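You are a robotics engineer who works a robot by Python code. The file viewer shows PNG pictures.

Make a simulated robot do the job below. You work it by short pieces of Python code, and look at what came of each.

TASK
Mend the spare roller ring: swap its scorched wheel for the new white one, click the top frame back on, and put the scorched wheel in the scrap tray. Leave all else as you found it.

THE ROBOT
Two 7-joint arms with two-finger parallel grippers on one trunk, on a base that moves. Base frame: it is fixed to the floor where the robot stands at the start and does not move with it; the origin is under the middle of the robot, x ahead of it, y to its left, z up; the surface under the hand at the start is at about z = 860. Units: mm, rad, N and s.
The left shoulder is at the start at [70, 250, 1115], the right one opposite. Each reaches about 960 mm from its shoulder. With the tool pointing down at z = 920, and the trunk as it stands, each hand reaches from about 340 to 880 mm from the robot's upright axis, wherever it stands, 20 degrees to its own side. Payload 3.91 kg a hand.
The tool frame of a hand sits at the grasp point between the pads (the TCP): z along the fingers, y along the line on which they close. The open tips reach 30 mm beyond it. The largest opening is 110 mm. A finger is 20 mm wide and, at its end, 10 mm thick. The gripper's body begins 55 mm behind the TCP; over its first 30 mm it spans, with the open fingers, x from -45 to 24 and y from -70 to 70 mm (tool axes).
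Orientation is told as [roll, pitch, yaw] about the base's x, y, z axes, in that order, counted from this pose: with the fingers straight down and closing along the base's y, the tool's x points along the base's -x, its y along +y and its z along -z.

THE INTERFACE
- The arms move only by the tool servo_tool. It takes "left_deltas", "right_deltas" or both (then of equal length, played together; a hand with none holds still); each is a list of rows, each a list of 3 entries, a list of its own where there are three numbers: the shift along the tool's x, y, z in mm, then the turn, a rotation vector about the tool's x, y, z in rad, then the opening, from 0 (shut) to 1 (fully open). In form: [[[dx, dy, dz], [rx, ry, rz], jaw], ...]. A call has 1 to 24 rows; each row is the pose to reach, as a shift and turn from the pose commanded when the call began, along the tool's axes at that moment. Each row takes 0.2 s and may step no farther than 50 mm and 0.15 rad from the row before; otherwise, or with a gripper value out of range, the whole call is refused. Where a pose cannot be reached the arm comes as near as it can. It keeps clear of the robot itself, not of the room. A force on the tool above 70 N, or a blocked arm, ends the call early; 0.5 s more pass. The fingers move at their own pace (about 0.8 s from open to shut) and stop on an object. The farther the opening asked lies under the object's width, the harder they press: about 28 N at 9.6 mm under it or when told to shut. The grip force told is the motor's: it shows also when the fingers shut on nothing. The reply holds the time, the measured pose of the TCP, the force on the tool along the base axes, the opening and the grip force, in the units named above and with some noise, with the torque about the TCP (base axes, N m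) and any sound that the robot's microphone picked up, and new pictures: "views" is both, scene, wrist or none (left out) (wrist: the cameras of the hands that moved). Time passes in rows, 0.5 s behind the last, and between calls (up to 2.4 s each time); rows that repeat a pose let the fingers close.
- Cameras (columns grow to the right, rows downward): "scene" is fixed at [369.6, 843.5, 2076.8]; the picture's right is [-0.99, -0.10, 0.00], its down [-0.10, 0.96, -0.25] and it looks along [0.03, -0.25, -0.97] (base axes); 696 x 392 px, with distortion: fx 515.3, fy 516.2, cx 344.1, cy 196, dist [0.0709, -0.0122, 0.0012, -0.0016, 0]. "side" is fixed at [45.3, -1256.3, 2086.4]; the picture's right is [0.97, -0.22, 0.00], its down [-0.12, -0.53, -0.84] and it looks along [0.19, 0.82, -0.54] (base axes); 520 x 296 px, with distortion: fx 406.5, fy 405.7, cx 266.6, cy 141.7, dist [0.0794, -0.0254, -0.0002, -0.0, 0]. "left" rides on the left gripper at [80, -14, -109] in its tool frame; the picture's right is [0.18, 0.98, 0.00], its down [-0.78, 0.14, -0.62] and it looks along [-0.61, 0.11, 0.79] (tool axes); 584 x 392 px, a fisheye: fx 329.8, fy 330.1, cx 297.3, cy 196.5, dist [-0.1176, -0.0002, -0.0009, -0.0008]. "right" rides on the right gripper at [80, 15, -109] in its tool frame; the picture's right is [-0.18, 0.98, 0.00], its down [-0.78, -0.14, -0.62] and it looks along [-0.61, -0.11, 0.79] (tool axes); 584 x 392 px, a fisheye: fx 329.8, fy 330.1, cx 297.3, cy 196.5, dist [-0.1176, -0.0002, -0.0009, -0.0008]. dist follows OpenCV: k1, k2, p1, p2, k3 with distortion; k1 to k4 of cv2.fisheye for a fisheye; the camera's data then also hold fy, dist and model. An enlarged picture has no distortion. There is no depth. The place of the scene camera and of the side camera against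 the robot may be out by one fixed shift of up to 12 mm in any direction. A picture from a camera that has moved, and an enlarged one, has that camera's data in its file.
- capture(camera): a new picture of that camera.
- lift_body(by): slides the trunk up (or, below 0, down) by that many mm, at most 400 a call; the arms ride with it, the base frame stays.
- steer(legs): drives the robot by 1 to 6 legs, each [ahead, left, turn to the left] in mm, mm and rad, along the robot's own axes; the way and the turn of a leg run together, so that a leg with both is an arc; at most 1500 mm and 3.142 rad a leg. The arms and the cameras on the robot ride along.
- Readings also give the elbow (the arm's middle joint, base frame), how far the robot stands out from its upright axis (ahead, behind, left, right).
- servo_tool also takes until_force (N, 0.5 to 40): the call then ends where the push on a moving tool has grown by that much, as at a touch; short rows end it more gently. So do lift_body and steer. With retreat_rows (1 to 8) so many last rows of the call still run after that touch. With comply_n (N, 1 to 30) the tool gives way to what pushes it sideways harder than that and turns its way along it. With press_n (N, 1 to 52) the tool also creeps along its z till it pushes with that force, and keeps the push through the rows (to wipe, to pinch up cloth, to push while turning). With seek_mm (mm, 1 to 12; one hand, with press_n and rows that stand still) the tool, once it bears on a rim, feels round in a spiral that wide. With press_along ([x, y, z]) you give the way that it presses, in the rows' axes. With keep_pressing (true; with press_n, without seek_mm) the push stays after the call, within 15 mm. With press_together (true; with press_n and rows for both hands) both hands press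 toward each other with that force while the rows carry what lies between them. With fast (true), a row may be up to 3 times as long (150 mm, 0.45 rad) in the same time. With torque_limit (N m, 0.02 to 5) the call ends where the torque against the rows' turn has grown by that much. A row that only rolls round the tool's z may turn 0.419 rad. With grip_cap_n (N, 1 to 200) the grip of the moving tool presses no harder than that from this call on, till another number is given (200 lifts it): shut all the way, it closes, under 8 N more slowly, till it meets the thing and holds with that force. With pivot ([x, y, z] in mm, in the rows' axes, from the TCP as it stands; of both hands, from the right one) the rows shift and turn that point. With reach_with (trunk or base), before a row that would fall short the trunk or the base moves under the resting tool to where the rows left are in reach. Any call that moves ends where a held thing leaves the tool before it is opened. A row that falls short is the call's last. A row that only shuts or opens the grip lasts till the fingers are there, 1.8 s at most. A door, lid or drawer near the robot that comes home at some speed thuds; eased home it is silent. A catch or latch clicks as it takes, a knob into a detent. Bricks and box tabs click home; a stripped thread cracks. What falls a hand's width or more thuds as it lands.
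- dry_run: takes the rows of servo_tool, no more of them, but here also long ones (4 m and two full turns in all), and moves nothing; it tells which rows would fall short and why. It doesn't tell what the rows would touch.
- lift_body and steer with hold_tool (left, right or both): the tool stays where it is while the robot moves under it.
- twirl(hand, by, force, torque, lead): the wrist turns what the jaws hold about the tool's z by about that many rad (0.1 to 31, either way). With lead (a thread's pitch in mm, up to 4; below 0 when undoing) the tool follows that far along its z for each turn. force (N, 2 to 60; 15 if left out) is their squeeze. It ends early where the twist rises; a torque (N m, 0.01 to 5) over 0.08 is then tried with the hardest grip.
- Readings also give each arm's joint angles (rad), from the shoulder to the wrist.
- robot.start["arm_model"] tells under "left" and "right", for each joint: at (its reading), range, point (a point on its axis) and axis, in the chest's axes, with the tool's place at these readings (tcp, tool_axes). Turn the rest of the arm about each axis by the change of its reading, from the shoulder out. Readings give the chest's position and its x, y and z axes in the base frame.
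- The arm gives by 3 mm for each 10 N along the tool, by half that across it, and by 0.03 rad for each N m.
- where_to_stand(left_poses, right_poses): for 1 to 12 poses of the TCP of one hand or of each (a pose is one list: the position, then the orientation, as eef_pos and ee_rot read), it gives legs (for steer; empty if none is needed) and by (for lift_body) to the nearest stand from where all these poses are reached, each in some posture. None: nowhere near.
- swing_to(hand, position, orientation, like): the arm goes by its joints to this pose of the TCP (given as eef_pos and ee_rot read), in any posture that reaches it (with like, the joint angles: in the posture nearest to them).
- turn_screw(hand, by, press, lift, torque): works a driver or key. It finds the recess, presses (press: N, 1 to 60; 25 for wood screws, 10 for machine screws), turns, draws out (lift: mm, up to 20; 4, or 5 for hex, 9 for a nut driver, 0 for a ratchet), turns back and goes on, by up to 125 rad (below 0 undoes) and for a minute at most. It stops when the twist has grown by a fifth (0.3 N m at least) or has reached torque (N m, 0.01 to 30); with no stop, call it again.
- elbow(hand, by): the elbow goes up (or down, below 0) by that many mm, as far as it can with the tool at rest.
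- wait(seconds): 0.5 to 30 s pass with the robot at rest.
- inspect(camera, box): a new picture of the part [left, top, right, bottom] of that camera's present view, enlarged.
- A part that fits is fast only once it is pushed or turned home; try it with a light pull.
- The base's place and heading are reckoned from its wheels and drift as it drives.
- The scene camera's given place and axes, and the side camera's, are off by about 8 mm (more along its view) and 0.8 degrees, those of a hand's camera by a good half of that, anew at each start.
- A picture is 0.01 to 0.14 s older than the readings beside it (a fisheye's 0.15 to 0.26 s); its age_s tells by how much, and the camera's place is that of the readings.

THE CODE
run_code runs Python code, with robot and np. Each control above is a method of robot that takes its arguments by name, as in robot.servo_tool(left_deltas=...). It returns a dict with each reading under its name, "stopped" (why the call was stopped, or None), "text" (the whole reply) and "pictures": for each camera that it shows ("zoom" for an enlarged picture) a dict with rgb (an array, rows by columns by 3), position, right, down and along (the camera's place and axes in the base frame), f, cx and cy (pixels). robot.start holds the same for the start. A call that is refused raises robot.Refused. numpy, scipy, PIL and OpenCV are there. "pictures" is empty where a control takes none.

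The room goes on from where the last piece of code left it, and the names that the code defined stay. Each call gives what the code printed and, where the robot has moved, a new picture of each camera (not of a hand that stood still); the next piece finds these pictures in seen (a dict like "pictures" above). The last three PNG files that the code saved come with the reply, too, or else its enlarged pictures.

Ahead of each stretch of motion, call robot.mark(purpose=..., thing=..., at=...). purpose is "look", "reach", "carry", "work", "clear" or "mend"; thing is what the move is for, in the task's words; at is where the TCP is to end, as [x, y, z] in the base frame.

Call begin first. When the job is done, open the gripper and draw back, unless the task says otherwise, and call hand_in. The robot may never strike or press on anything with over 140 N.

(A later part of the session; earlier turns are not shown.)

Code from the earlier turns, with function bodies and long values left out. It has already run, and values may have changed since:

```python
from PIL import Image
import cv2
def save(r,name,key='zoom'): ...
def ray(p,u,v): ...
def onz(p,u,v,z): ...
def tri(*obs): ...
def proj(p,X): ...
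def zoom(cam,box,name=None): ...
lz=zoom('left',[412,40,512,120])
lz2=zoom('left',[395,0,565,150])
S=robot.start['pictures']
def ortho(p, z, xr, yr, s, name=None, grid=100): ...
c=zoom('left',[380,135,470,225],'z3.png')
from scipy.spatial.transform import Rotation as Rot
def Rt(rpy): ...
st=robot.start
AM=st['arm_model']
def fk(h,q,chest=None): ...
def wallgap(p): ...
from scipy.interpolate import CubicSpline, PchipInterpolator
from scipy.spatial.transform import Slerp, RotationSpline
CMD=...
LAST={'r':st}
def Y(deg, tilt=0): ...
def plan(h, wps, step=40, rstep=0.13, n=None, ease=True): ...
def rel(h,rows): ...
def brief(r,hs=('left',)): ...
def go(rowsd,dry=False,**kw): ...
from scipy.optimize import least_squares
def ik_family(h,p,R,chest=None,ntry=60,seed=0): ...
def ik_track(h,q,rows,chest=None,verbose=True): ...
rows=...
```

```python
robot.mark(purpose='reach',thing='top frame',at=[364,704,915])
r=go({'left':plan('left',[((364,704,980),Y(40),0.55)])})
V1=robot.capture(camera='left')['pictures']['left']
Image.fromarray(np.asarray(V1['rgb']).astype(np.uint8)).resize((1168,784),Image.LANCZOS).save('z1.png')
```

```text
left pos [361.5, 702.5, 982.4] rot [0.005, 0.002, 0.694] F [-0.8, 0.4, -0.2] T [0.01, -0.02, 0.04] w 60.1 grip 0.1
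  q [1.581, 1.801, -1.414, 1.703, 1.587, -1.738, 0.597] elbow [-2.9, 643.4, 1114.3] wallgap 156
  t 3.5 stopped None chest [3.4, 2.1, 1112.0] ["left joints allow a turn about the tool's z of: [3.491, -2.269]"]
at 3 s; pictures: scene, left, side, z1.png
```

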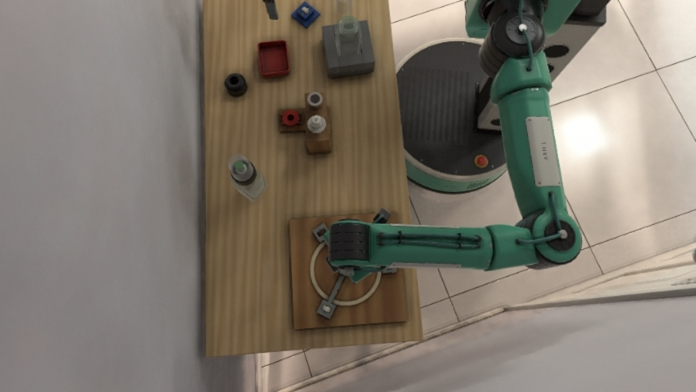

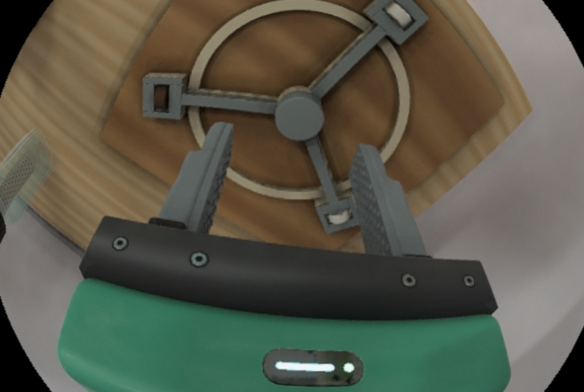

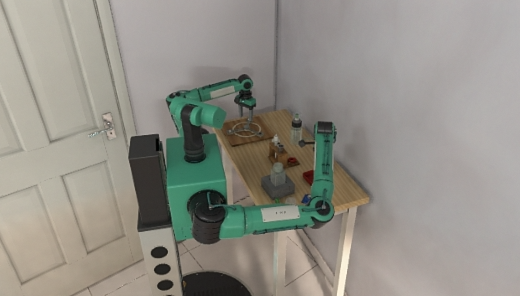

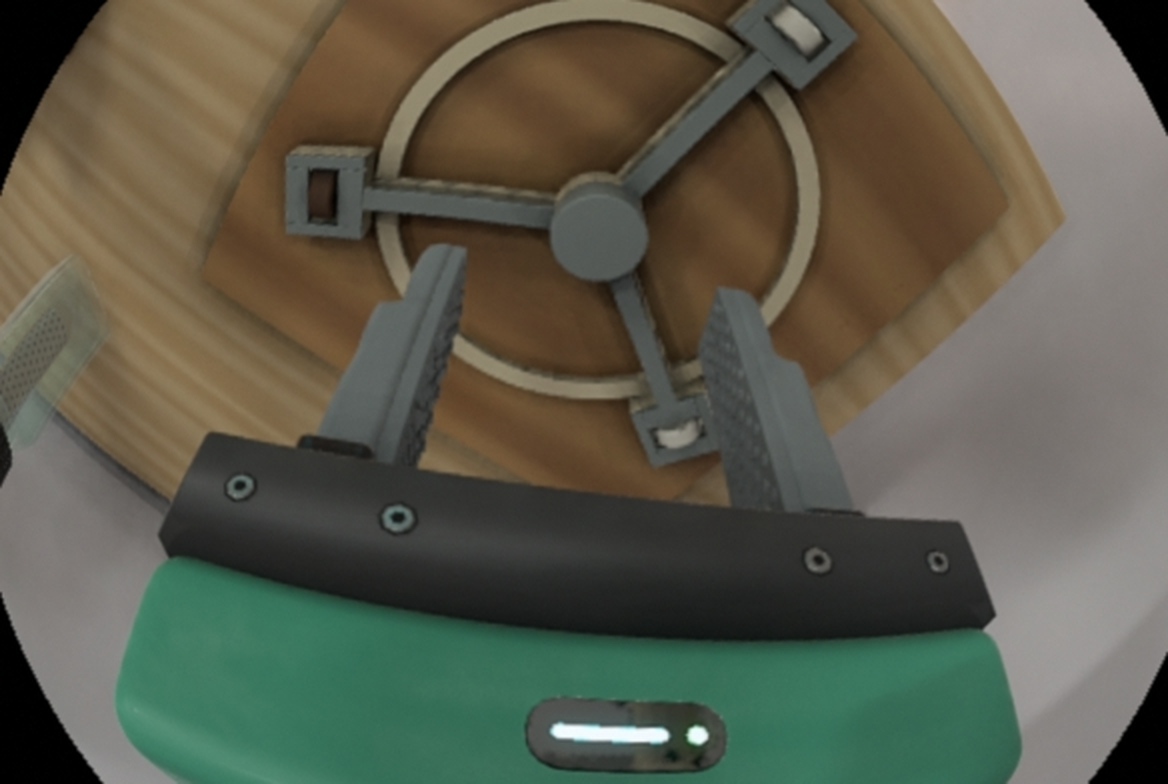

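```python
r1=robot.capture(camera='left'); print(r1.keys())
h1=zoom('left',[265,75,335,150],'z1.png')
p1=zoom('left',[128,60,200,132],'z2.png')
sd1=zoom('side',[222,105,272,145],'z3.png')
R1=dict(LAST['r'])
```

```text
dict_keys(['stopped', 'text', 'taken', 'pictures'])
at 3 s; pictures: z1.png, z2.png, z3.png
```

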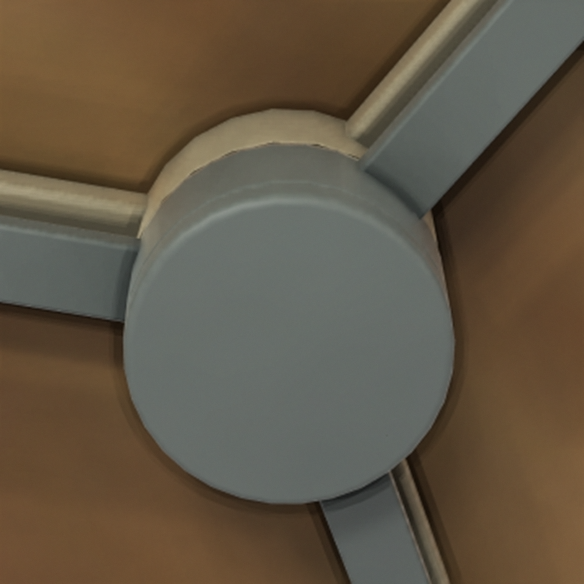

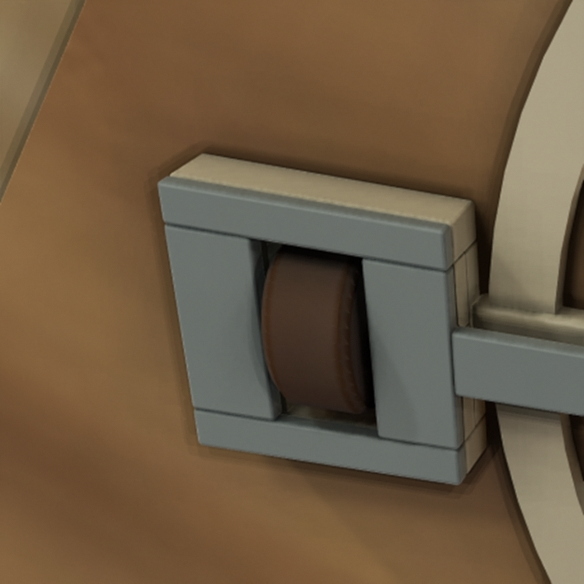

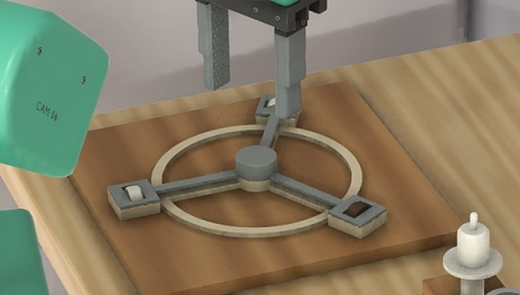

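```python
f1=zoom('left',[195,110,385,200],'z1.png')
p2=zoom('left',[358,0,432,55],'z2.png')
p3=zoom('left',[305,175,375,245],'z3.png')
Rl=Rt(R1['left_ee_rot']); Pl=np.array(R1['left_eef_pos'])
for t in [(10,30,30),(-10,30,30),(10,-30,30),(-10,-30,30)]:
    print(t,proj(f1,Pl+Rl@np.array(t)))
print('cam in tool',Rl.T@(f1['position']-Pl), Rl.T@f1['along'],Rl.T@f1['right'],f1['f'])
```

```text
(10, 30, 30) [506.84666842 275.42433301]
(-10, 30, 30) [473.12135824 372.46214797]
(10, -30, 30) [144.36646141 215.46320909]
(-10, -30, 30) [136.36612888 320.90883105]
cam in tool [  80.39461017  -14.83152162 -108.21493715] [-0.60548174  0.10928041  0.78834687] [0.17929407 0.98384954 0.00137783] 941.8
at 3 s; pictures: z1.png, z2.png, z3.png
```

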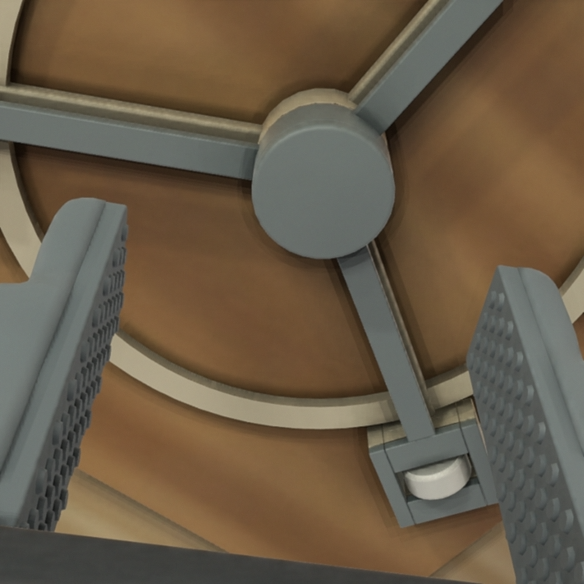

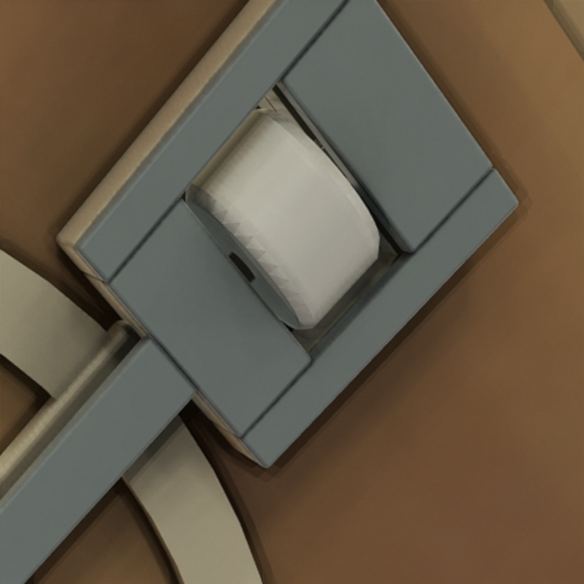

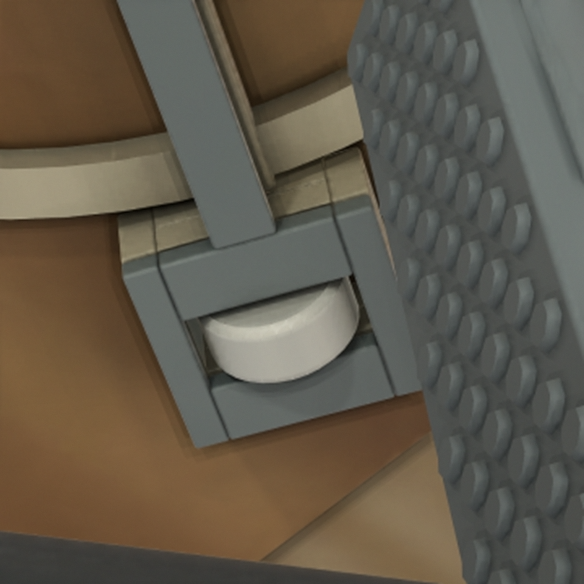

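```python
for p in (V1,h1,p1,p2,p3,f1): print(p['position'],p['along'],p['right'],p['f'],p['cx'],p['cy'])
for p in (S['left'],lz,lz2,c): print(p['position'],p['along'],p['right'],p['f'],p['cx'],p['cy'])
def show(p,box,k,name,pts=None,gridstep=20):
    im=np.asarray(p['rgb']).astype(np.uint8)[box[1]:box[3],box[0]:box[2]]
    im=cv2.resize(im,None,fx=k,fy=k,interpolation=cv2.INTER_CUBIC)
    if gridstep:
        for u in range((box[0]//gridstep+1)*gridstep,box[2],gridstep):
            x=int((u-box[0]+0.5)*k); cv2.line(im,(x,0),(x,8),(255,255,0),1); cv2.putText(im,str(u),(x-10,20),0,0.35,(255,255,0),1)
        for v in range((box[1]//gridstep+1)*gridstep,box[3],gridstep):
            y=int((v-box[1]+0.5)*k); cv2.line(im,(0,y),(8,y),(255,255,0),1); cv2.putText(im,str(v),(10,y+4),0,0.35,(255,255,0),1)
    if pts is not None:
        for u,v in pts: cv2.circle(im,(int(round((u-box[0]+0.5)*k)),int(round((v-box[1]+0.5)*k))),2,(255,0,0),-1)
    if name: Image.fromarray(im).save(name)
    return im
show(lz2,(60,270,320,560),3,'z1.png')
show(lz,(20,150,560,480),2,'z2.png')
```

```text
[ 309.7  639.4 1090.7] [ 0.3918  0.4733 -0.789 ] [-0.7671  0.6416  0.0039] 329.8 297.3 196.5
[ 309.7  639.4 1090.7] [ 0.3918  0.4733 -0.789 ] [-0.7671  0.6416  0.0039] 2178.6 272.3 877.3
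[ 309.7  639.4 1090.7] [ 0.3918  0.4733 -0.789 ] [-0.7671  0.6416  0.0039] 1706.5 1118.2 919.2
[ 309.7  639.4 1090.7] [ 0.3918  0.4733 -0.789 ] [-0.7671  0.6416  0.0039] 1660.9 -340.8 1362.2
[ 309.7  639.4 1090.7] [ 0.3918  0.4733 -0.789 ] [-0.7671  0.6416  0.0039] 2178.6 0.3 198.9
[ 309.7  639.4 1090.7] [ 0.3918  0.4733 -0.789 ] [-0.7671  0.6416  0.0039] 941.8 316.2 420.2
[ 354.9  455.  1219.6] [ 0.6051  0.1096 -0.7886] [-1.784e-01  9.840e-01 -1.000e-04] 329.8 297.3 196.5
[ 354.9  455.  1219.6] [ 0.6051  0.1096 -0.7886] [-1.784e-01  9.840e-01 -1.000e-04] 947.9 -359.3 754.9
[ 354.9  455.  1219.6] [ 0.6051  0.1096 -0.7886] [-1.784e-01  9.840e-01 -1.000e-04] 292.5 -43.6 627.2
[ 354.9  455.  1219.6] [ 0.6051  0.1096 -0.7886] [-1.784e-01  9.840e-01 -1.000e-04] 1636.0 -422.7 389.4
at 3 s; pictures: z1.png, z2.png
```

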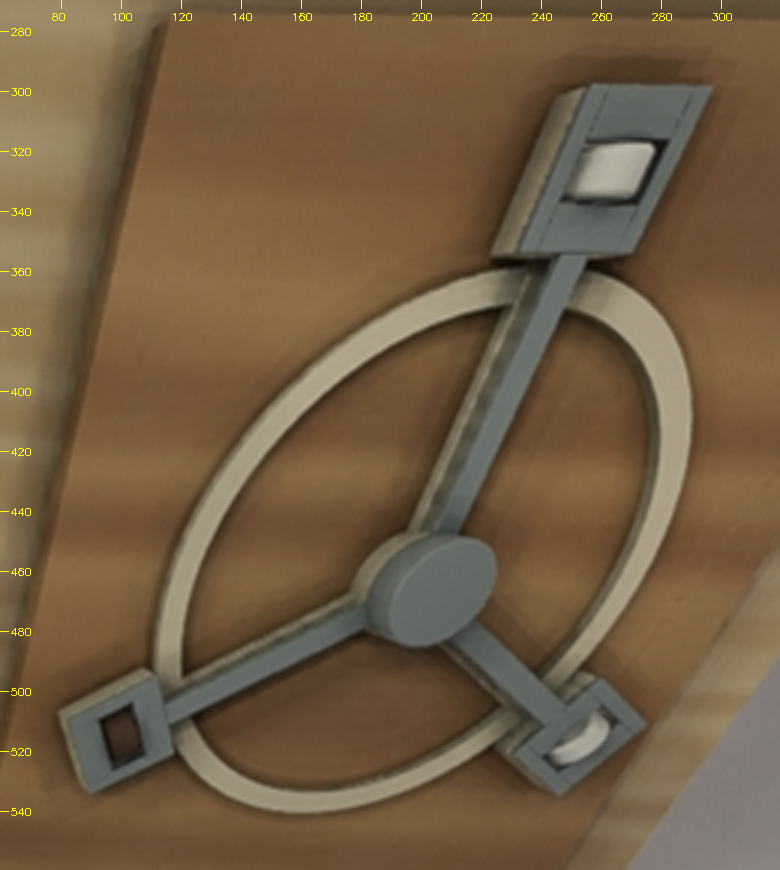

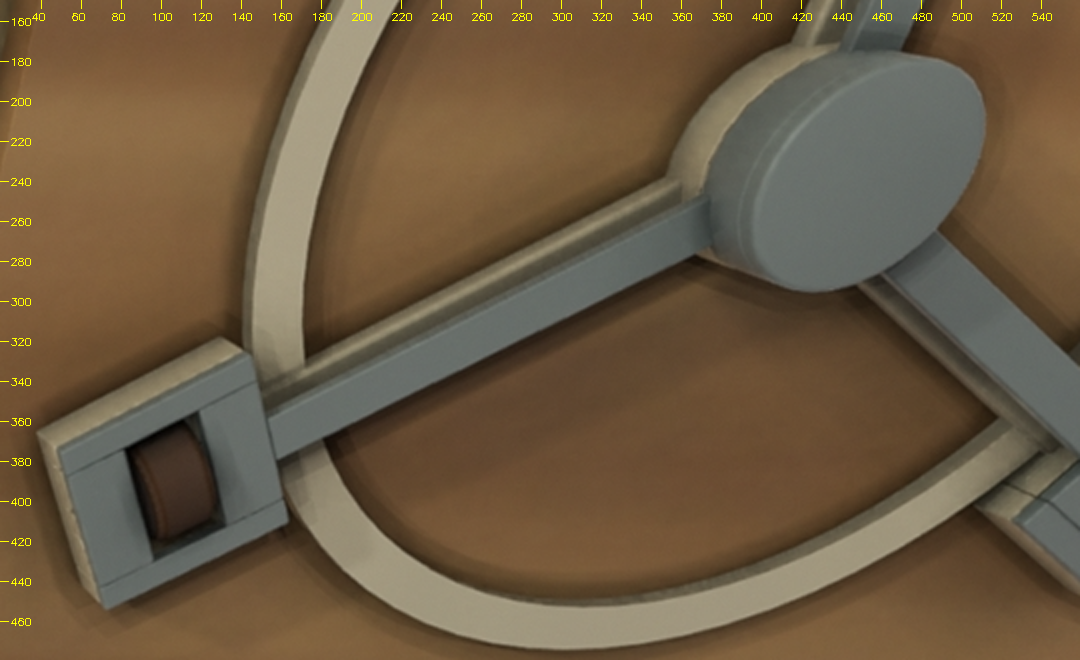

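```python
def cc(p,x):
    A=np.stack([p['right'],p['down'],p['along']],1).astype(float)
    u,s,vt=np.linalg.svd(A); A=u@vt
    q=dict(p); q['position']=p['position']+A@x[:3]; B=A@Rot.from_rotvec(x[3:6]).as_matrix()
    q['right'],q['down'],q['along']=B.T; return q
def shift(p,d):
    q=dict(p); Rr=Rot.from_rotvec(d[3:6]).as_matrix()
    q['position']=p['position']+d[:3]
    for k in('right','down','along'): q[k]=Rr@p[k]
    return q
# ring corner observations: (view, picture, pocket, inner/outer, side, u, v)
OB=[(1,p1,0,1,-1,158,181),(1,p1,0,0,-1,450,227),(1,p1,0,0,1,461,485),(1,p1,0,1,1,199,443),
    (0,lz,0,1,-1,49,376),(0,lz,0,0,-1,144,327),(0,lz,0,0,1,163,410),(0,lz,0,1,1,73,454),
    (0,lz2,2,1,1,257,298),(0,lz2,2,1,-1,297,298),(0,lz2,2,0,-1,270,354),(0,lz2,2,0,1,233,354),
    (1,p2,2,0,1,76,247),(1,p2,2,0,-1,268,467),(1,p2,2,1,-1,518,205),
    (1,p3,1,0,-1,126,273),(1,p3,1,1,-1,196,447),(1,p3,1,0,1,372,208),
    (0,lz2,1,0,-1,232,521),(0,lz2,1,1,-1,246,534),(0,lz2,1,1,1,274,511),(0,lz2,1,0,1,259,497)]
HB=[(1,h1,124,350),(1,h1,290,504),(1,h1,455,350),(1,h1,285,195),(1,h1,180,463),(1,h1,400,465),(1,h1,170,243),(1,h1,400,240),
    (0,lz,391,250),(0,lz,430,295),(0,lz,512,210),(0,lz,475,177),(0,lz,419,195),(0,lz,485,267)]
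# fingers: nominal camera in tool frame
camT=np.array([80.,-14.4,-109.]); 
def toolcam(p,r):
    Rl=Rt(r['left_ee_rot']); q=dict(p); q['position']=Rl.T@(p['position']-np.array(r['left_eef_pos']))
    for k in('right','down','along'): q[k]=Rl.T@p[k]
    return q
t0=toolcam(c,st); t1=toolcam(f1,R1)
print(t0['position'],t1['position'],t0['along'],t1['along'],t0['right'],t1['right'])
def nom(p):
    q=dict(p); q['position']=(t0['position']+t1['position'])/2
    for k in('right','down','along'): q[k]=(t0[k]+t1[k])/2
    return q
FB=[(nom(c),10,1,55,140,160),(nom(c),-10,1,55,68,319),(nom(f1),10,1,30.2,499,265),(nom(f1),-10,1,30.2,467,362),(nom(f1),10,-1,30.2,126,205)]
def ringpt(g,k,io,sd):
    th=g[2]+k*2*np.pi/3; e=np.array([np.cos(th),np.sin(th),0]); t=np.array([-e[1],e[0],0])
    return np.array([g[0],g[1],g[3]])+e*(g[4]+io*g[5])+t*sd*g[6]
def res(x,verbose=False):
    cx=x[:6]; g=x[6:15]; fd=x[15]; vs=x[16:].reshape(-1,6); R=[]
    for v,p,k,io,sd,u,w in OB:
        q=cc(shift(p,vs[v]),cx); R+=list((proj(q,ringpt(g,k,io,sd))-(u,w))/max(1.0,p['f']/800))
    for v,p,u,w in HB:
        q=cc(shift(p,vs[v]),cx); X=onz(q,u,w,g[7]); R.append((np.hypot(X[0]-g[0],X[1]-g[1])-g[8])/0.4)
    for p,fx,sg,hw,u,w in FB:
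        R+=list((proj(cc(p,cx),(fx,sg*(hw+fd),30))-(u,w))/(p['f']/400))
    R+=list(cx[:3]/2.5)+list(cx[3:]/0.005)+[fd/0.7]+list((vs[:,:3]/0.6).ravel())+list((vs[:,3:]/0.0015).ravel())
    return np.array(R)
x0=np.r_[np.zeros(6),363,704,np.radians(-50),888,88,32,16,898,16,0,np.zeros(12)]
sol=least_squares(res,x0,x_scale=np.r_[1,1,1,.002,.002,.002,1,1,.01,1,1,1,1,1,1,1,np.tile([1,1,1,.002,.002,.002],2)])
np.set_printoptions(suppress=True,precision=3,linewidth=160)
sig=np.sqrt(np.diag(np.linalg.inv(sol.jac.T@sol.jac)))
print(sol.x[:16],'\n',sig[:16],'\n',np.degrees(sol.x[8]),sol.cost); print(sol.fun.round(1))
CX=sol.x[:6]; G=sol.x[6:15]
```

```text
[  81.42391867  -14.41869276 -109.4186308 ] [  80.39461017  -14.83152162 -108.21493715] [-0.60599759  0.10899485  0.7879944 ] [-0.60548174  0.10928041  0.78834687] [1.77415722e-01 9.84177908e-01 2.77415831e-04] [0.17929407 0.98384954 0.00137783]
[  0.977   1.405   0.245  -0.002   0.004   0.004 364.859 711.873  -0.874 884.878  83.904  31.723  15.855 894.71   16.379   0.681] 
 [0.462 0.444 1.415 0.002 0.003 0.003 0.836 1.132 0.003 2.089 0.432 0.207 0.111 2.068 0.135 0.363] 
 -50.04938401208747 51.67464834589388
[ 0.8 -0.  -2.   1.7  0.2 -0.4  1.1  0.1 -0.3 -0.7 -0.2 -0.7 -0.2 -0.2 -1.   0.  -0.8 -0.2 -0.3  0.1 -0.5 -0.2 -0.8 -0.5  1.   0.9 -0.6  0.8  0.4 -0.7 -1.2
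  1.1  0.2  0.4  0.1 -0.6 -1.4  0.1  0.   0.8  1.2 -0.3  1.  -1.5 -1.2  0.1 -0.9 -2.3 -1.   0.2 -1.9 -3.   0.8  0.1  0.9 -1.   6.4  2.8 -0.  -0.3 -0.4  0.8
  0.2 -0.1 -0.1  0.   0.4 -0.2  0.4  0.6  0.1 -0.5  0.7  0.8  1.  -0.2  0.2 -0.   0.2 -0.2  0.   0.1  0.3  0.1  0.2 -0.1  0. ]
at 3 s; pictures: none, as the robot has not moved
```

```python
CMD['left'][0]=np.array([361.8,702.5,982.0])
r=go({'left':plan('left',[((364.5,711,945),None,0.44),((364.9,711.9,921),None,0.42)],step=20)},views='none')
R2=dict(r)
V2=robot.capture(camera='left')['pictures']['left']
h2=zoom('left',[225,105,370,225],'z1.png')
p4=zoom('left',[40,75,140,175],'z2.png')
sd2=zoom('side',[222,105,272,145],'z3.png')
```

```text
left pos [365.3, 711.6, 919.8] rot [-0.001, 0.001, 0.696] F [0.7, -0.3, -0.2] T [0.01, 0.0, -0.03] w 46.3 grip 0.2
  q [1.508, 1.803, -1.508, 1.679, 1.583, -1.569, 0.572] elbow [-2.7, 643.0, 1113.8] wallgap 157
  t 4.8 stopped None chest [4.6, 1.8, 1107.7] ["left joints allow a turn about the tool's z of: [3.491, -2.443]"]
at 5 s; pictures: scene, left, side, z1.png, z2.png, z3.png
```

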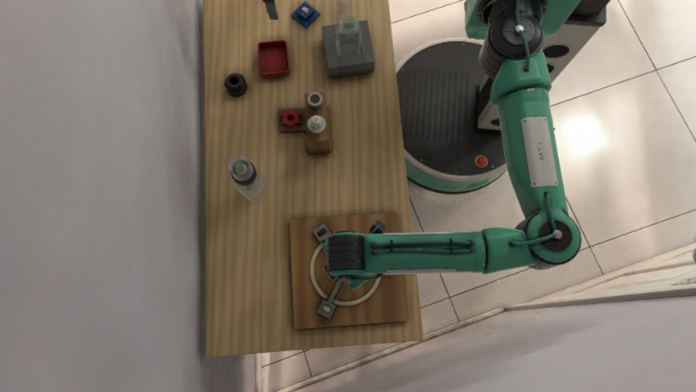

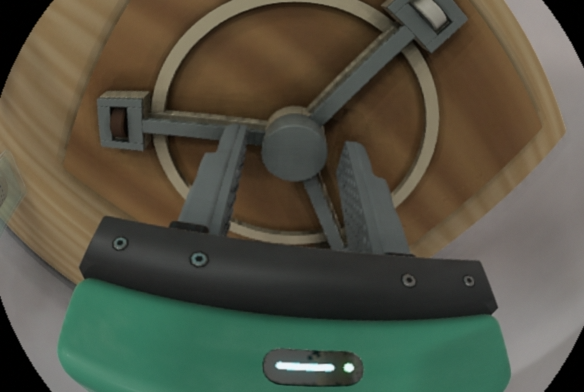

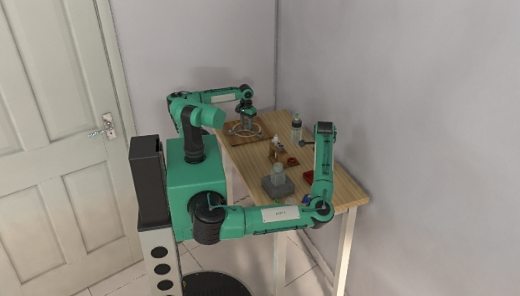

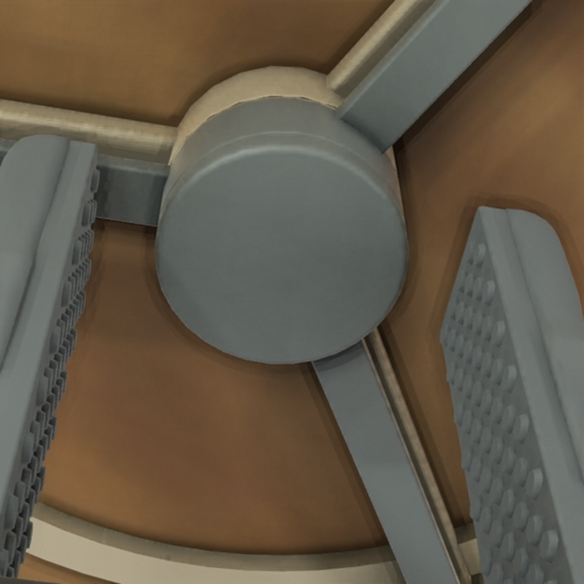

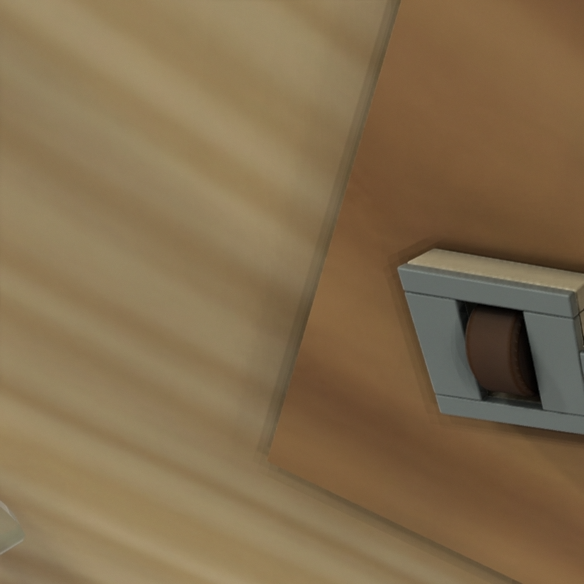

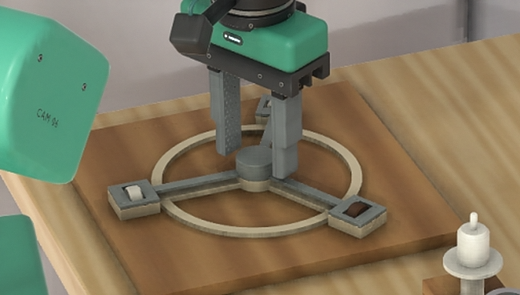

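```python
p4=zoom('left',[88,80,162,160],'z1.png')
p5=zoom('left',[385,0,475,65],'z2.png')
for nm,p,ks in (('p4',p4,0),('p5',p5,2)):
    print(nm,[ (io,sd,proj(cc(p,CX),ringpt(G,ks,io,sd)).round(0)) for io in (0,1) for sd in (-1,1)])
th=np.linspace(0,2*np.pi,40)
pts=[proj(cc(h2,CX),(G[0]+16*np.cos(t),G[1]+16*np.sin(t),G[7])) for t in th]
Rl=Rt(R2['left_ee_rot']); Pl=np.array(R2['left_eef_pos'])
pts+=[proj(cc(h2,CX),Pl+Rl@np.array((a_,b_*23.8,30))) for a_ in(10,-10) for b_ in (1,-1)]
show(h2,(0,0,584,400),2,'z3.png',pts)
```

```text
p4 [(0, -1, array([434., 232.])), (0, 1, array([477., 497.])), (1, -1, array([107., 178.])), (1, 1, array([191., 455.]))]
p5 [(0, -1, array([227., 457.])), (0, 1, array([ 57., 242.])), (1, -1, array([496., 196.])), (1, 1, array([336., -83.]))]
at 5 s; pictures: z1.png, z2.png, z3.png
```

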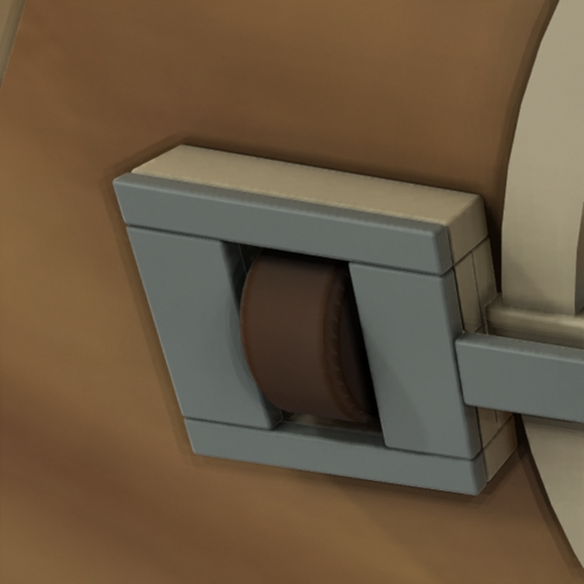

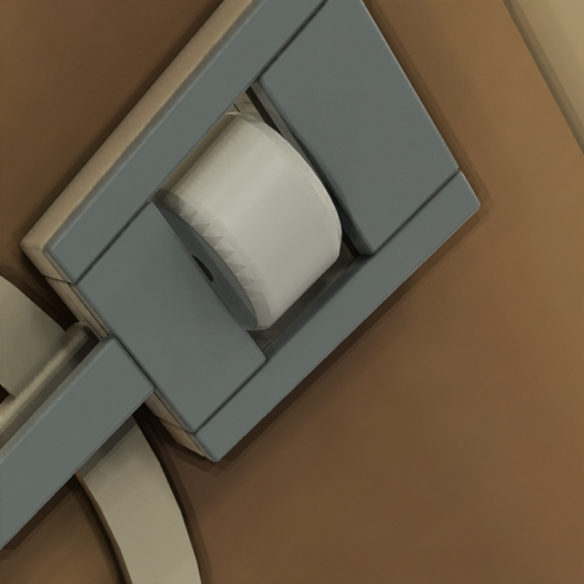

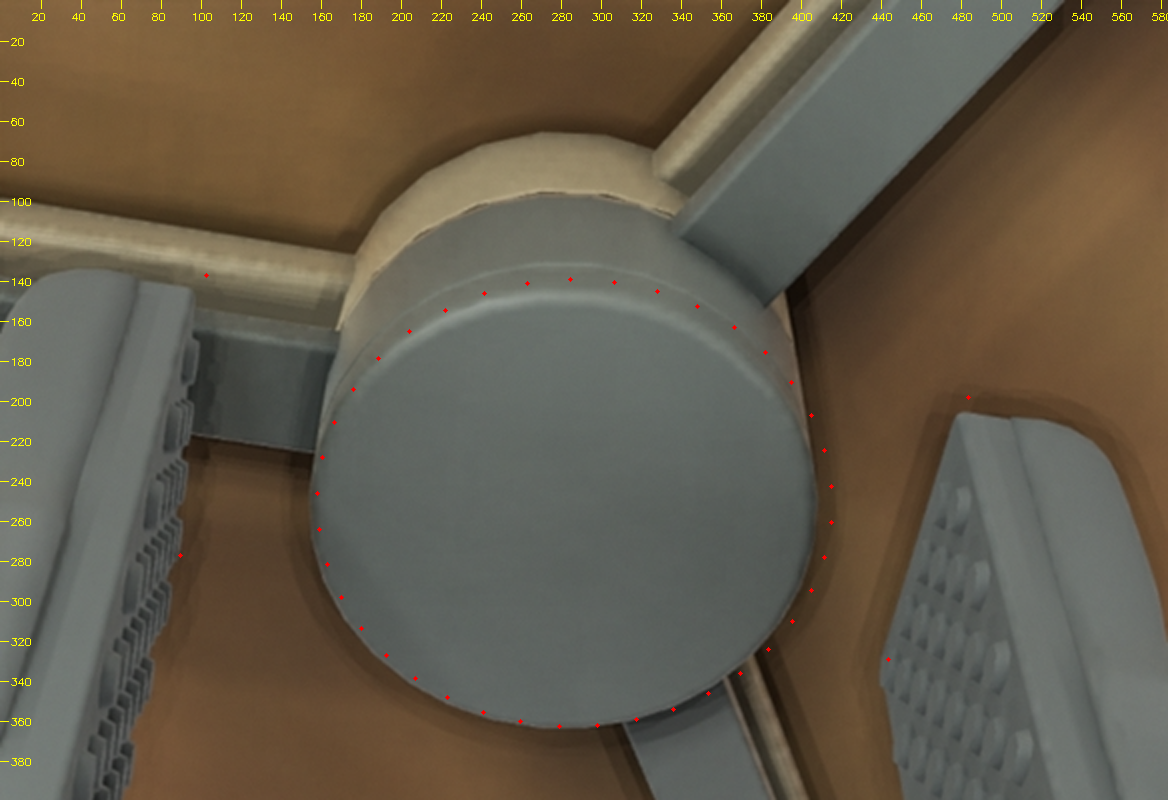

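```python
OB+=[(2,p4,0,1,-1,113,180),(2,p4,0,0,-1,439,229),(2,p4,0,0,1,478,495),(2,p4,0,1,1,193,452),
     (2,p5,2,0,1,46,247),(2,p5,2,0,-1,215,461),(2,p5,2,1,-1,480,203)]
HB=[h for h in HB if (h[2],h[3]) not in ((419,195),(485,267))]
HB+=[(2,h2,155,255),(2,h2,280,363),(2,h2,408,255),(2,h2,285,144),(2,h2,190,328),(2,h2,370,330),(2,h2,190,176),(2,h2,378,177)]
t2=toolcam(h2,R2); print(t2['position'])
FB+=[(nom(h2),10,1,23.1,479,206),(nom(h2),-10,1,23.1,439,338),(nom(h2),10,-1,23.1,96,144)]
def fit(x0):
    nv=(len(x0)-16)//6
    sol=least_squares(res,x0,x_scale=np.r_[1,1,1,.002,.002,.002,1,1,.01,1,1,1,1,1,1,1,np.tile([1,1,1,.002,.002,.002],nv)],loss='soft_l1',f_scale=2)
    sig=np.sqrt(np.diag(np.linalg.inv(sol.jac.T@sol.jac)))
    print(sol.x[:16],'\n',sig[:16],'\n',np.degrees(sol.x[8]),sol.cost,sol.x[16:].reshape(-1,6)); print(sol.fun.round(1)); return sol
sol=fit(np.r_[sol.x,np.zeros(6)])
CX=sol.x[:6]; G=sol.x[6:15]
# hub and frame in the tool frame of this view
q=cc(nom(h2),CX)
def onplane_tool(q,u,v,z):
    o,d=ray(q,u,v); return o+d*(z-o[2])/d[2]
for zt in (23,25,27):
    P=np.array([onplane_tool(q,u,v,zt) for _,p,u,v in HB if p is h2])[:,:2]
    s=least_squares(lambda y:np.hypot(*(P-y[:2]).T)-y[2],[0,0,16]); print(zt,s.x)
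```

```text
[  80.177  -15.309 -109.405]
[  1.094   1.287   0.954  -0.002   0.004   0.004 365.493 712.592  -0.874 882.842  84.171  31.892  15.943 893.547  15.987   0.608] 
 [0.392 0.423 1.273 0.002 0.002 0.002 0.695 0.844 0.003 1.698 0.349 0.165 0.087 1.678 0.121 0.291] 
 -50.06855651333316 26.432584826706567 [[-0.064 -0.26  -0.096 -0.    -0.     0.   ]
 [ 0.477  0.124 -0.552  0.    -0.    -0.   ]
 [-0.4    0.131  0.688  0.     0.     0.   ]]
[ 0.7 -0.4 -1.9  1.4  0.3 -0.5  1.1 -0.  -0.3 -0.6  0.  -0.6  0.   0.1 -0.9  0.2 -0.7 -0.1 -0.1  0.3 -0.4  0.  -0.7 -0.3  0.6  0.7 -0.8  0.8  0.4 -0.9 -1.3
  0.9  0.1  0.3  0.1 -0.9 -1.4  0.2  0.   1.   1.3 -0.2  1.  -1.4 -0.4 -1.1 -1.6  1.5  0.6 -0.5  0.9  0.5  0.4  0.6  0.2 -0.4 -0.1 -0.1 -0.2  0.2  0.  -0.5
 -0.6  0.5 -0.3 -1.5  3.5  0.3  0.6  0.8 -0.1  0.3 -0.3 -0.9 -0.1 -0.5 -0.2  0.5  0.1 -0.2 -0.3  1.1  0.1 -0.  -0.3  0.3 -0.1 -0.2  0.1 -0.2  0.1 -0.5  0.5
 -0.1  0.4  0.5  0.4 -0.4  0.7  0.8  0.9 -0.1 -0.4 -0.2  0.8  0.2 -0.9 -0.7  0.2  1.1 -0.2 -0.1  0.1  0.2 -0.1 -0.2  0.   0.2  0.2]
23 [ 2.218  0.156 15.393]
25 [ 1.045  0.36  15.626]
27 [-0.128  0.563 15.86 ]
at 5 s; pictures: none, as the robot has not moved
```

```python
Pg=np.array([365.4,712.6,916.3])
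rows=[(CMD['left'][0]*0.4+Pg*0.6,Y(40),0.40),(Pg,Y(40),0.36),(Pg,Y(40),0.0)]
r=go({'left':rows},views='none')
R3=dict(r)
h3=zoom('left',[225,105,370,225],'z1.png')
V3=robot.capture(camera='left')['pictures']['left']
p6=zoom('left',[85,82,159,162]); p7=zoom('left',[388,0,478,65])
sd3=zoom('side',[222,105,272,145],'z3.png')
```

```text
left pos [365.4, 713.0, 915.2] rot [0.0, 0.005, 0.697] F [0.0, -0.4, 0.2] T [0.03, 0.01, -0.02] w 30.5 grip 27.6
  q [1.503, 1.801, -1.515, 1.674, 1.585, -1.56, 0.567] elbow [-2.6, 644.2, 1114.7] wallgap 156
  t 6.0 stopped None chest [4.6, 1.9, 1107.7] ["left joints allow a turn about the tool's z of: [3.491, -2.443]"]
at 7 s; pictures: scene, left, side, z1.png, z3.png
```

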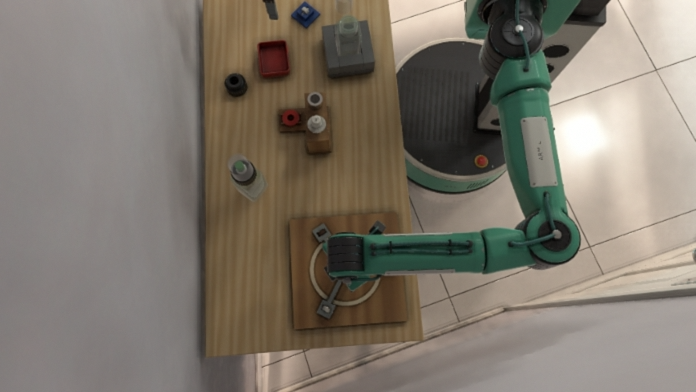

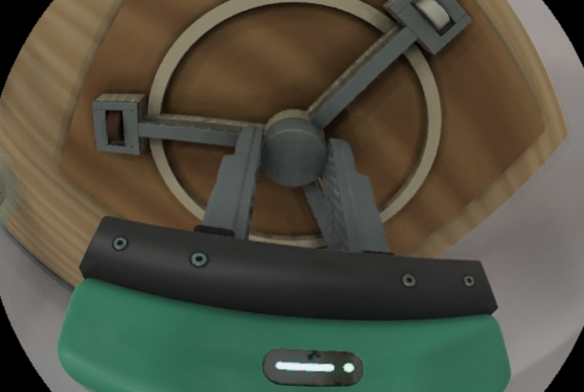

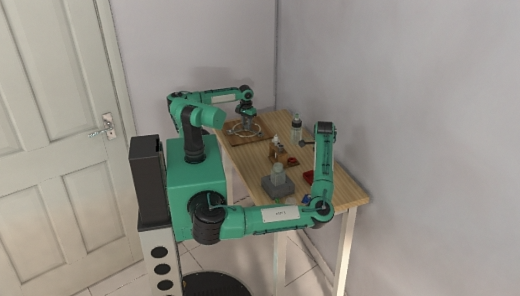

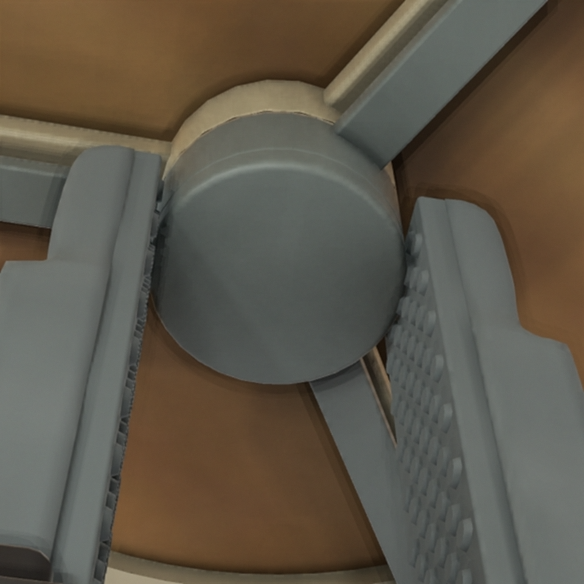

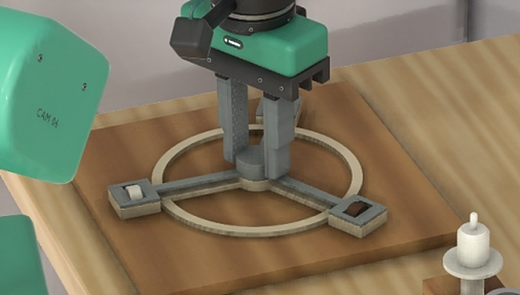

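```python
robot.mark(purpose='work',thing='top frame',at=[365,713,930])
rows=[(Pg+np.array([0,0,d]),Y(40),0.0) for d in (1.5,3,4.5,6,8,10,12,14)]
r=go({'left':rows},views='none',until_force=25)
R4=dict(r)
h4=zoom('left',[225,105,370,225],'z1.png')
p8=zoom('left',[85,62,179,162],'z2.png')
sd4=zoom('side',[222,105,272,145],'z3.png')
```

```text
left pos [364.1, 713.5, 930.7] rot [0.0, 0.005, 0.697] F [1.0, 0.6, -0.3] T [-0.02, -0.03, -0.02] w 0.0 grip 21.3
  q [1.51, 1.801, -1.484, 1.672, 1.588, -1.597, 0.567] elbow [-1.8, 642.5, 1111.3] wallgap 158
  t 9.3 stopped None chest [4.6, 1.8, 1107.7] ["left joints allow a turn about the tool's z of: [3.491, -2.443]"]
at 9 s; pictures: scene, left, side, z1.png, z2.png, z3.png
```

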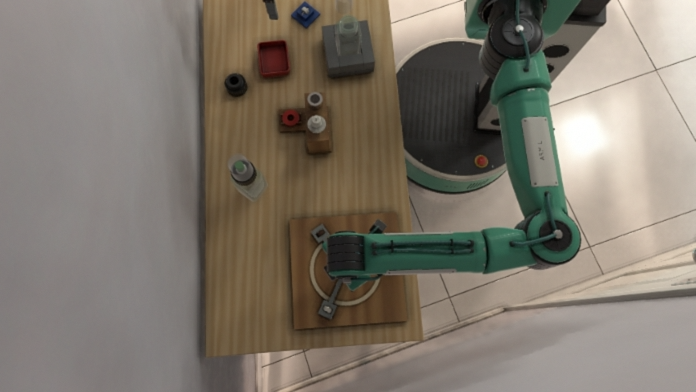

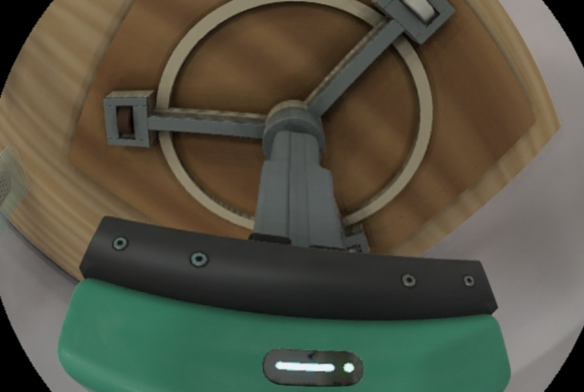

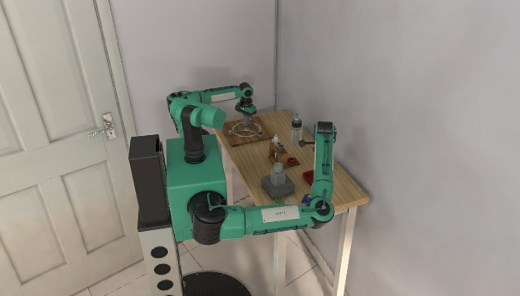

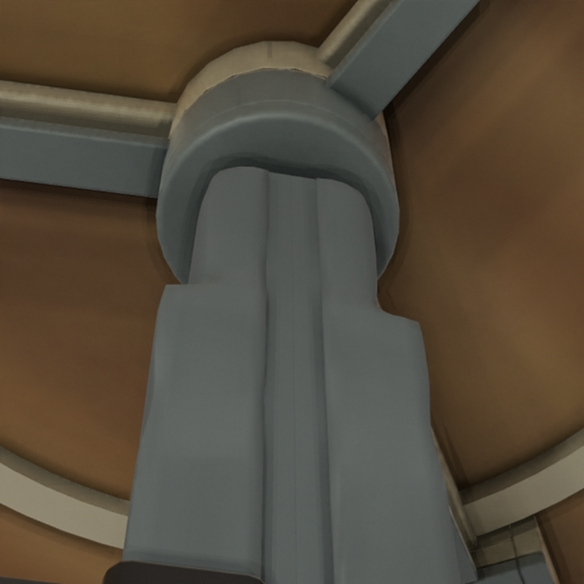

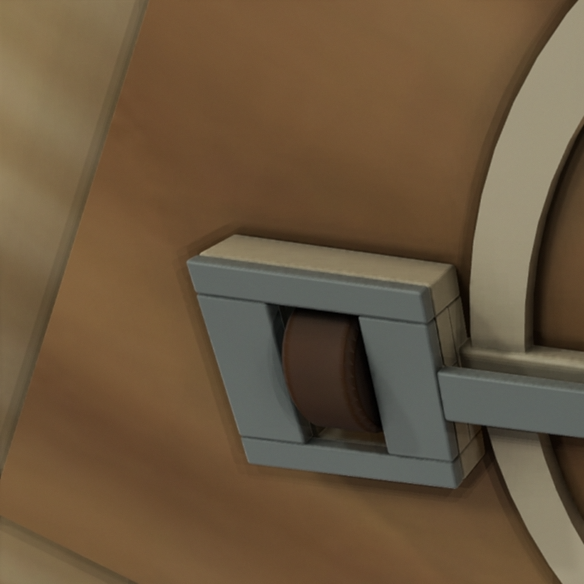

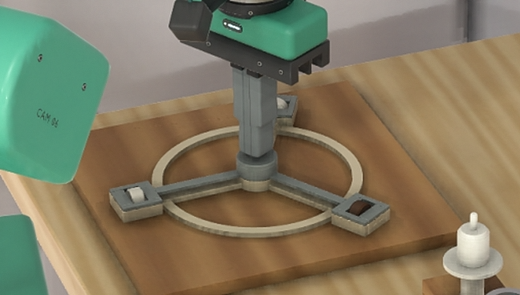

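```python
print(R4['text'])
p9=zoom('left',[375,0,465,60],'z1.png')
sd5=zoom('side',[228,118,268,142])
sc5=zoom('scene',[300,215,400,325],'z3.png')
im=np.vstack([np.asarray(sd3['rgb']),np.asarray(sd4['rgb'])]).astype(np.uint8)
Image.fromarray(cv2.resize(im,None,fx=2,fy=2,interpolation=cv2.INTER_CUBIC)).save('z2.png')
for nm,p,ks in (('p8',p8,0),('p9',p9,2)):
    print(nm,[ (io,sd,proj(cc(p,CX),ringpt(G,ks,io,sd)).round(0)) for io in (0,1) for sd in (-1,1)])
```

```text
clock: 9.3
left_eef_pos: [364.1, 713.5, 930.7]
left_ee_rot: [0.0, 0.005, 0.697]
left_ft_force: [1.0, 0.6, -0.3]
left_ft_torque: [-0.02, -0.03, -0.02]
left_width: 0.0
left_gripper_force: 21.3
left_joint angles: [1.51, 1.801, -1.484, 1.672, 1.588, -1.597, 0.567]
left_elbow: [-1.8, 642.5, 1111.3]
right_eef_pos: [592.1, 97.4, 1015.9]
right_ee_rot: [-0.001, 0.001, 0.001]
right_ft_force: [-0.1, 0.1, 0.1]
right_ft_torque: [0.01, 0.03, 0.0]
right_width: 109.9
right_gripper_force: 0.0
right_joint angles: [1.405, -0.035, -1.059, 1.335, 1.26, -2.023, 1.255]
right_elbow: [467.6, -223.1, 1050.1]
left joints allow a turn about the tool's z of: [3.491, -2.443]
trunk travel left (down, up): [-543.0, 397.0]
robot x, y, heading: [-1.7, -2.5, -0.002]
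stands out: [641.0, 290.0, 772.0, 313.0]
chest position: [4.6, 1.8, 1107.7]
chest axes: [[1.0, 0.0, -0.003], [0.0, 1.0, -0.0027], [0.003, 0.0027, 1.0]]
p8 [(0, -1, array([421., 259.])), (0, 1, array([450., 461.])), (1, -1, array([179., 218.])), (1, 1, array([237., 429.]))]
p9 [(0, -1, array([240., 429.])), (0, 1, array([ 65., 210.])), (1, -1, array([504., 163.])), (1, 1, array([ 335., -116.]))]
at 9 s; pictures: z1.png, z3.png, z2.png
```

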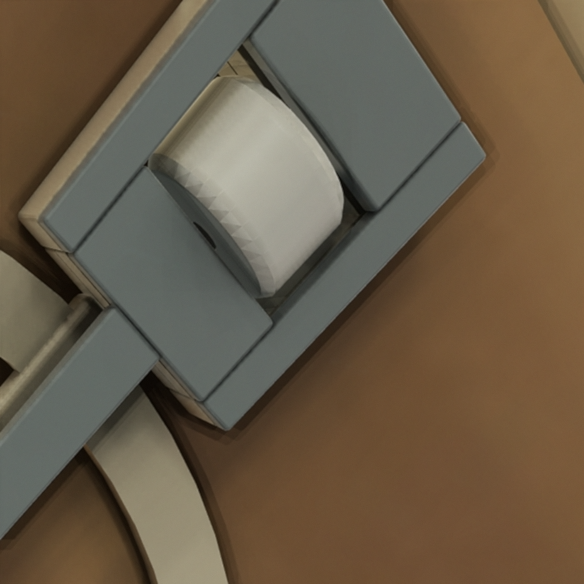

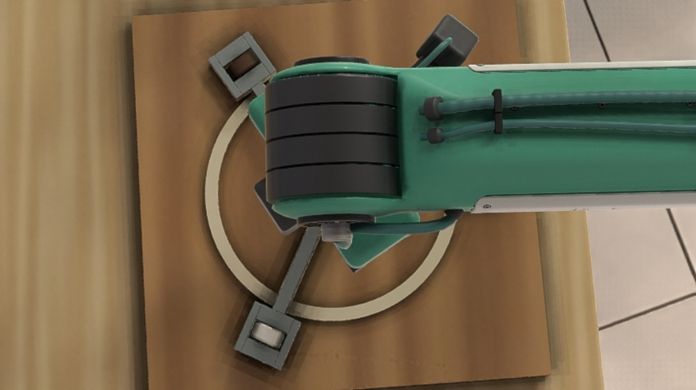

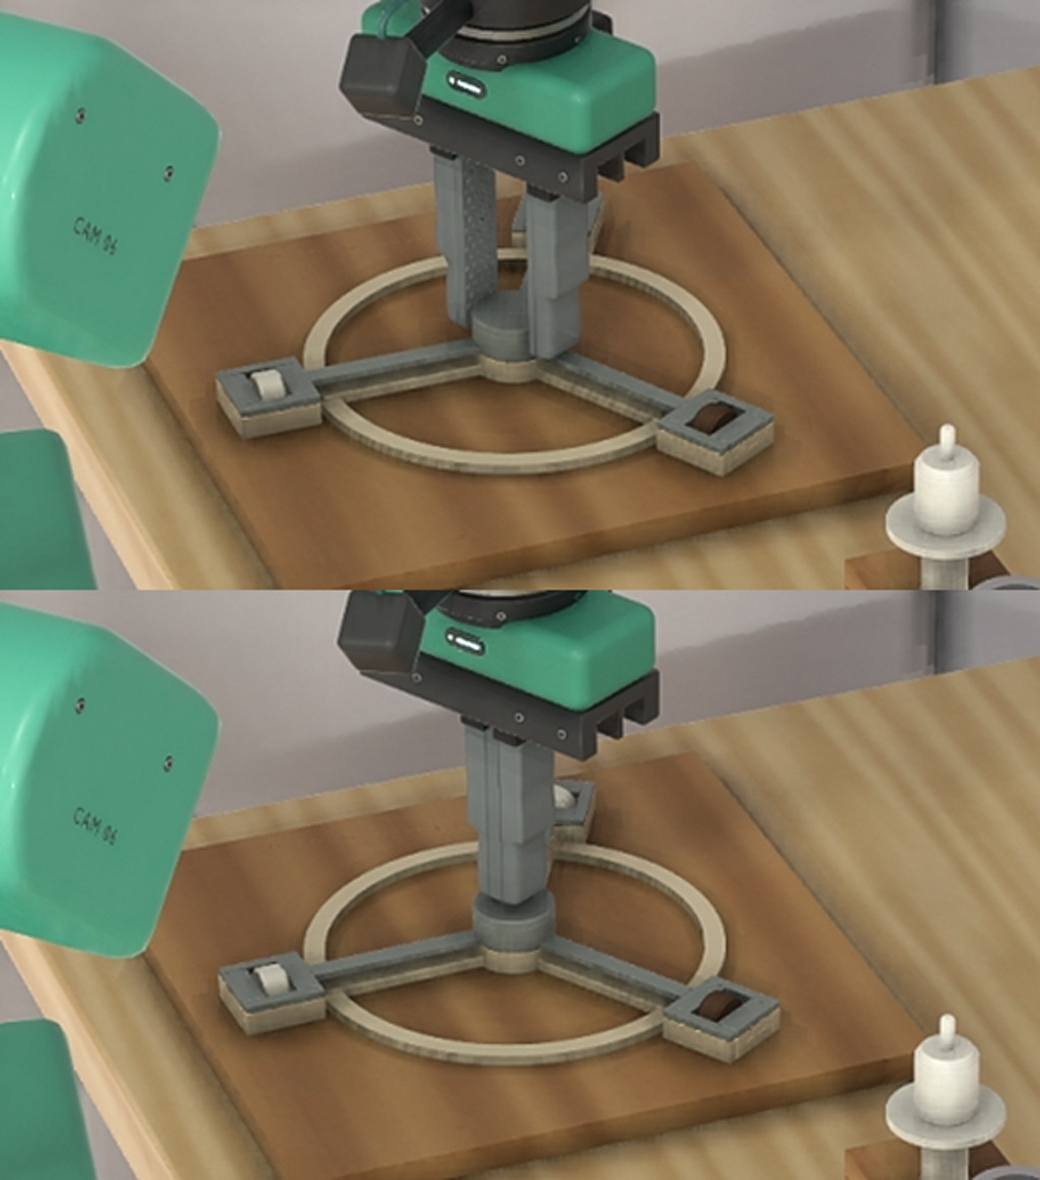

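```python
def ringfit(obs,free=(0,1,2),g0=None):
    g0=G.copy() if g0 is None else g0.copy()
    def f(y):
        g=g0.copy(); g[list(free)]=y
        return np.concatenate([(proj(cc(p,CX),ringpt(g,k,io,sd))-(u,v))/(p['f']/800) for p,k,io,sd,u,v in obs])
    s=least_squares(f,g0[list(free)]); g=g0.copy(); g[list(free)]=s.x
    print('centre',g[:2],'deg',np.degrees(g[2]).round(2),'z',g[3].round(1),'rms',np.sqrt(np.mean(s.fun**2)).round(2)); return g
o4=[(p8,0,1,-1,187,261),(p8,0,0,-1,422,293),(p8,0,0,1,456,490),(p8,0,1,1,248,462),(p9,2,0,1,42,220),(p9,2,0,-1,226,431),(p9,2,1,-1,487,157)]
G4=ringfit(o4); ringfit(o4,(0,1,2,3))
A=np.asarray(sd3['rgb']).astype(float); B=np.asarray(sd4['rgb']).astype(float); C0=np.asarray(sd1['rgb']).astype(float)
D=np.vstack([np.clip(128+2*(A-C0),0,255),np.clip(128+2*(B-A),0,255)]).astype(np.uint8)
Image.fromarray(cv2.resize(D,None,fx=2,fy=2,interpolation=cv2.INTER_CUBIC)).save('z1.png')
```

```text
centre [366.945 714.127] deg -48.36 z 882.8 rms 1.65
centre [366.916 714.113] deg -48.35 z 883.6 rms 0.65
at 9 s; pictures: z1.png
```

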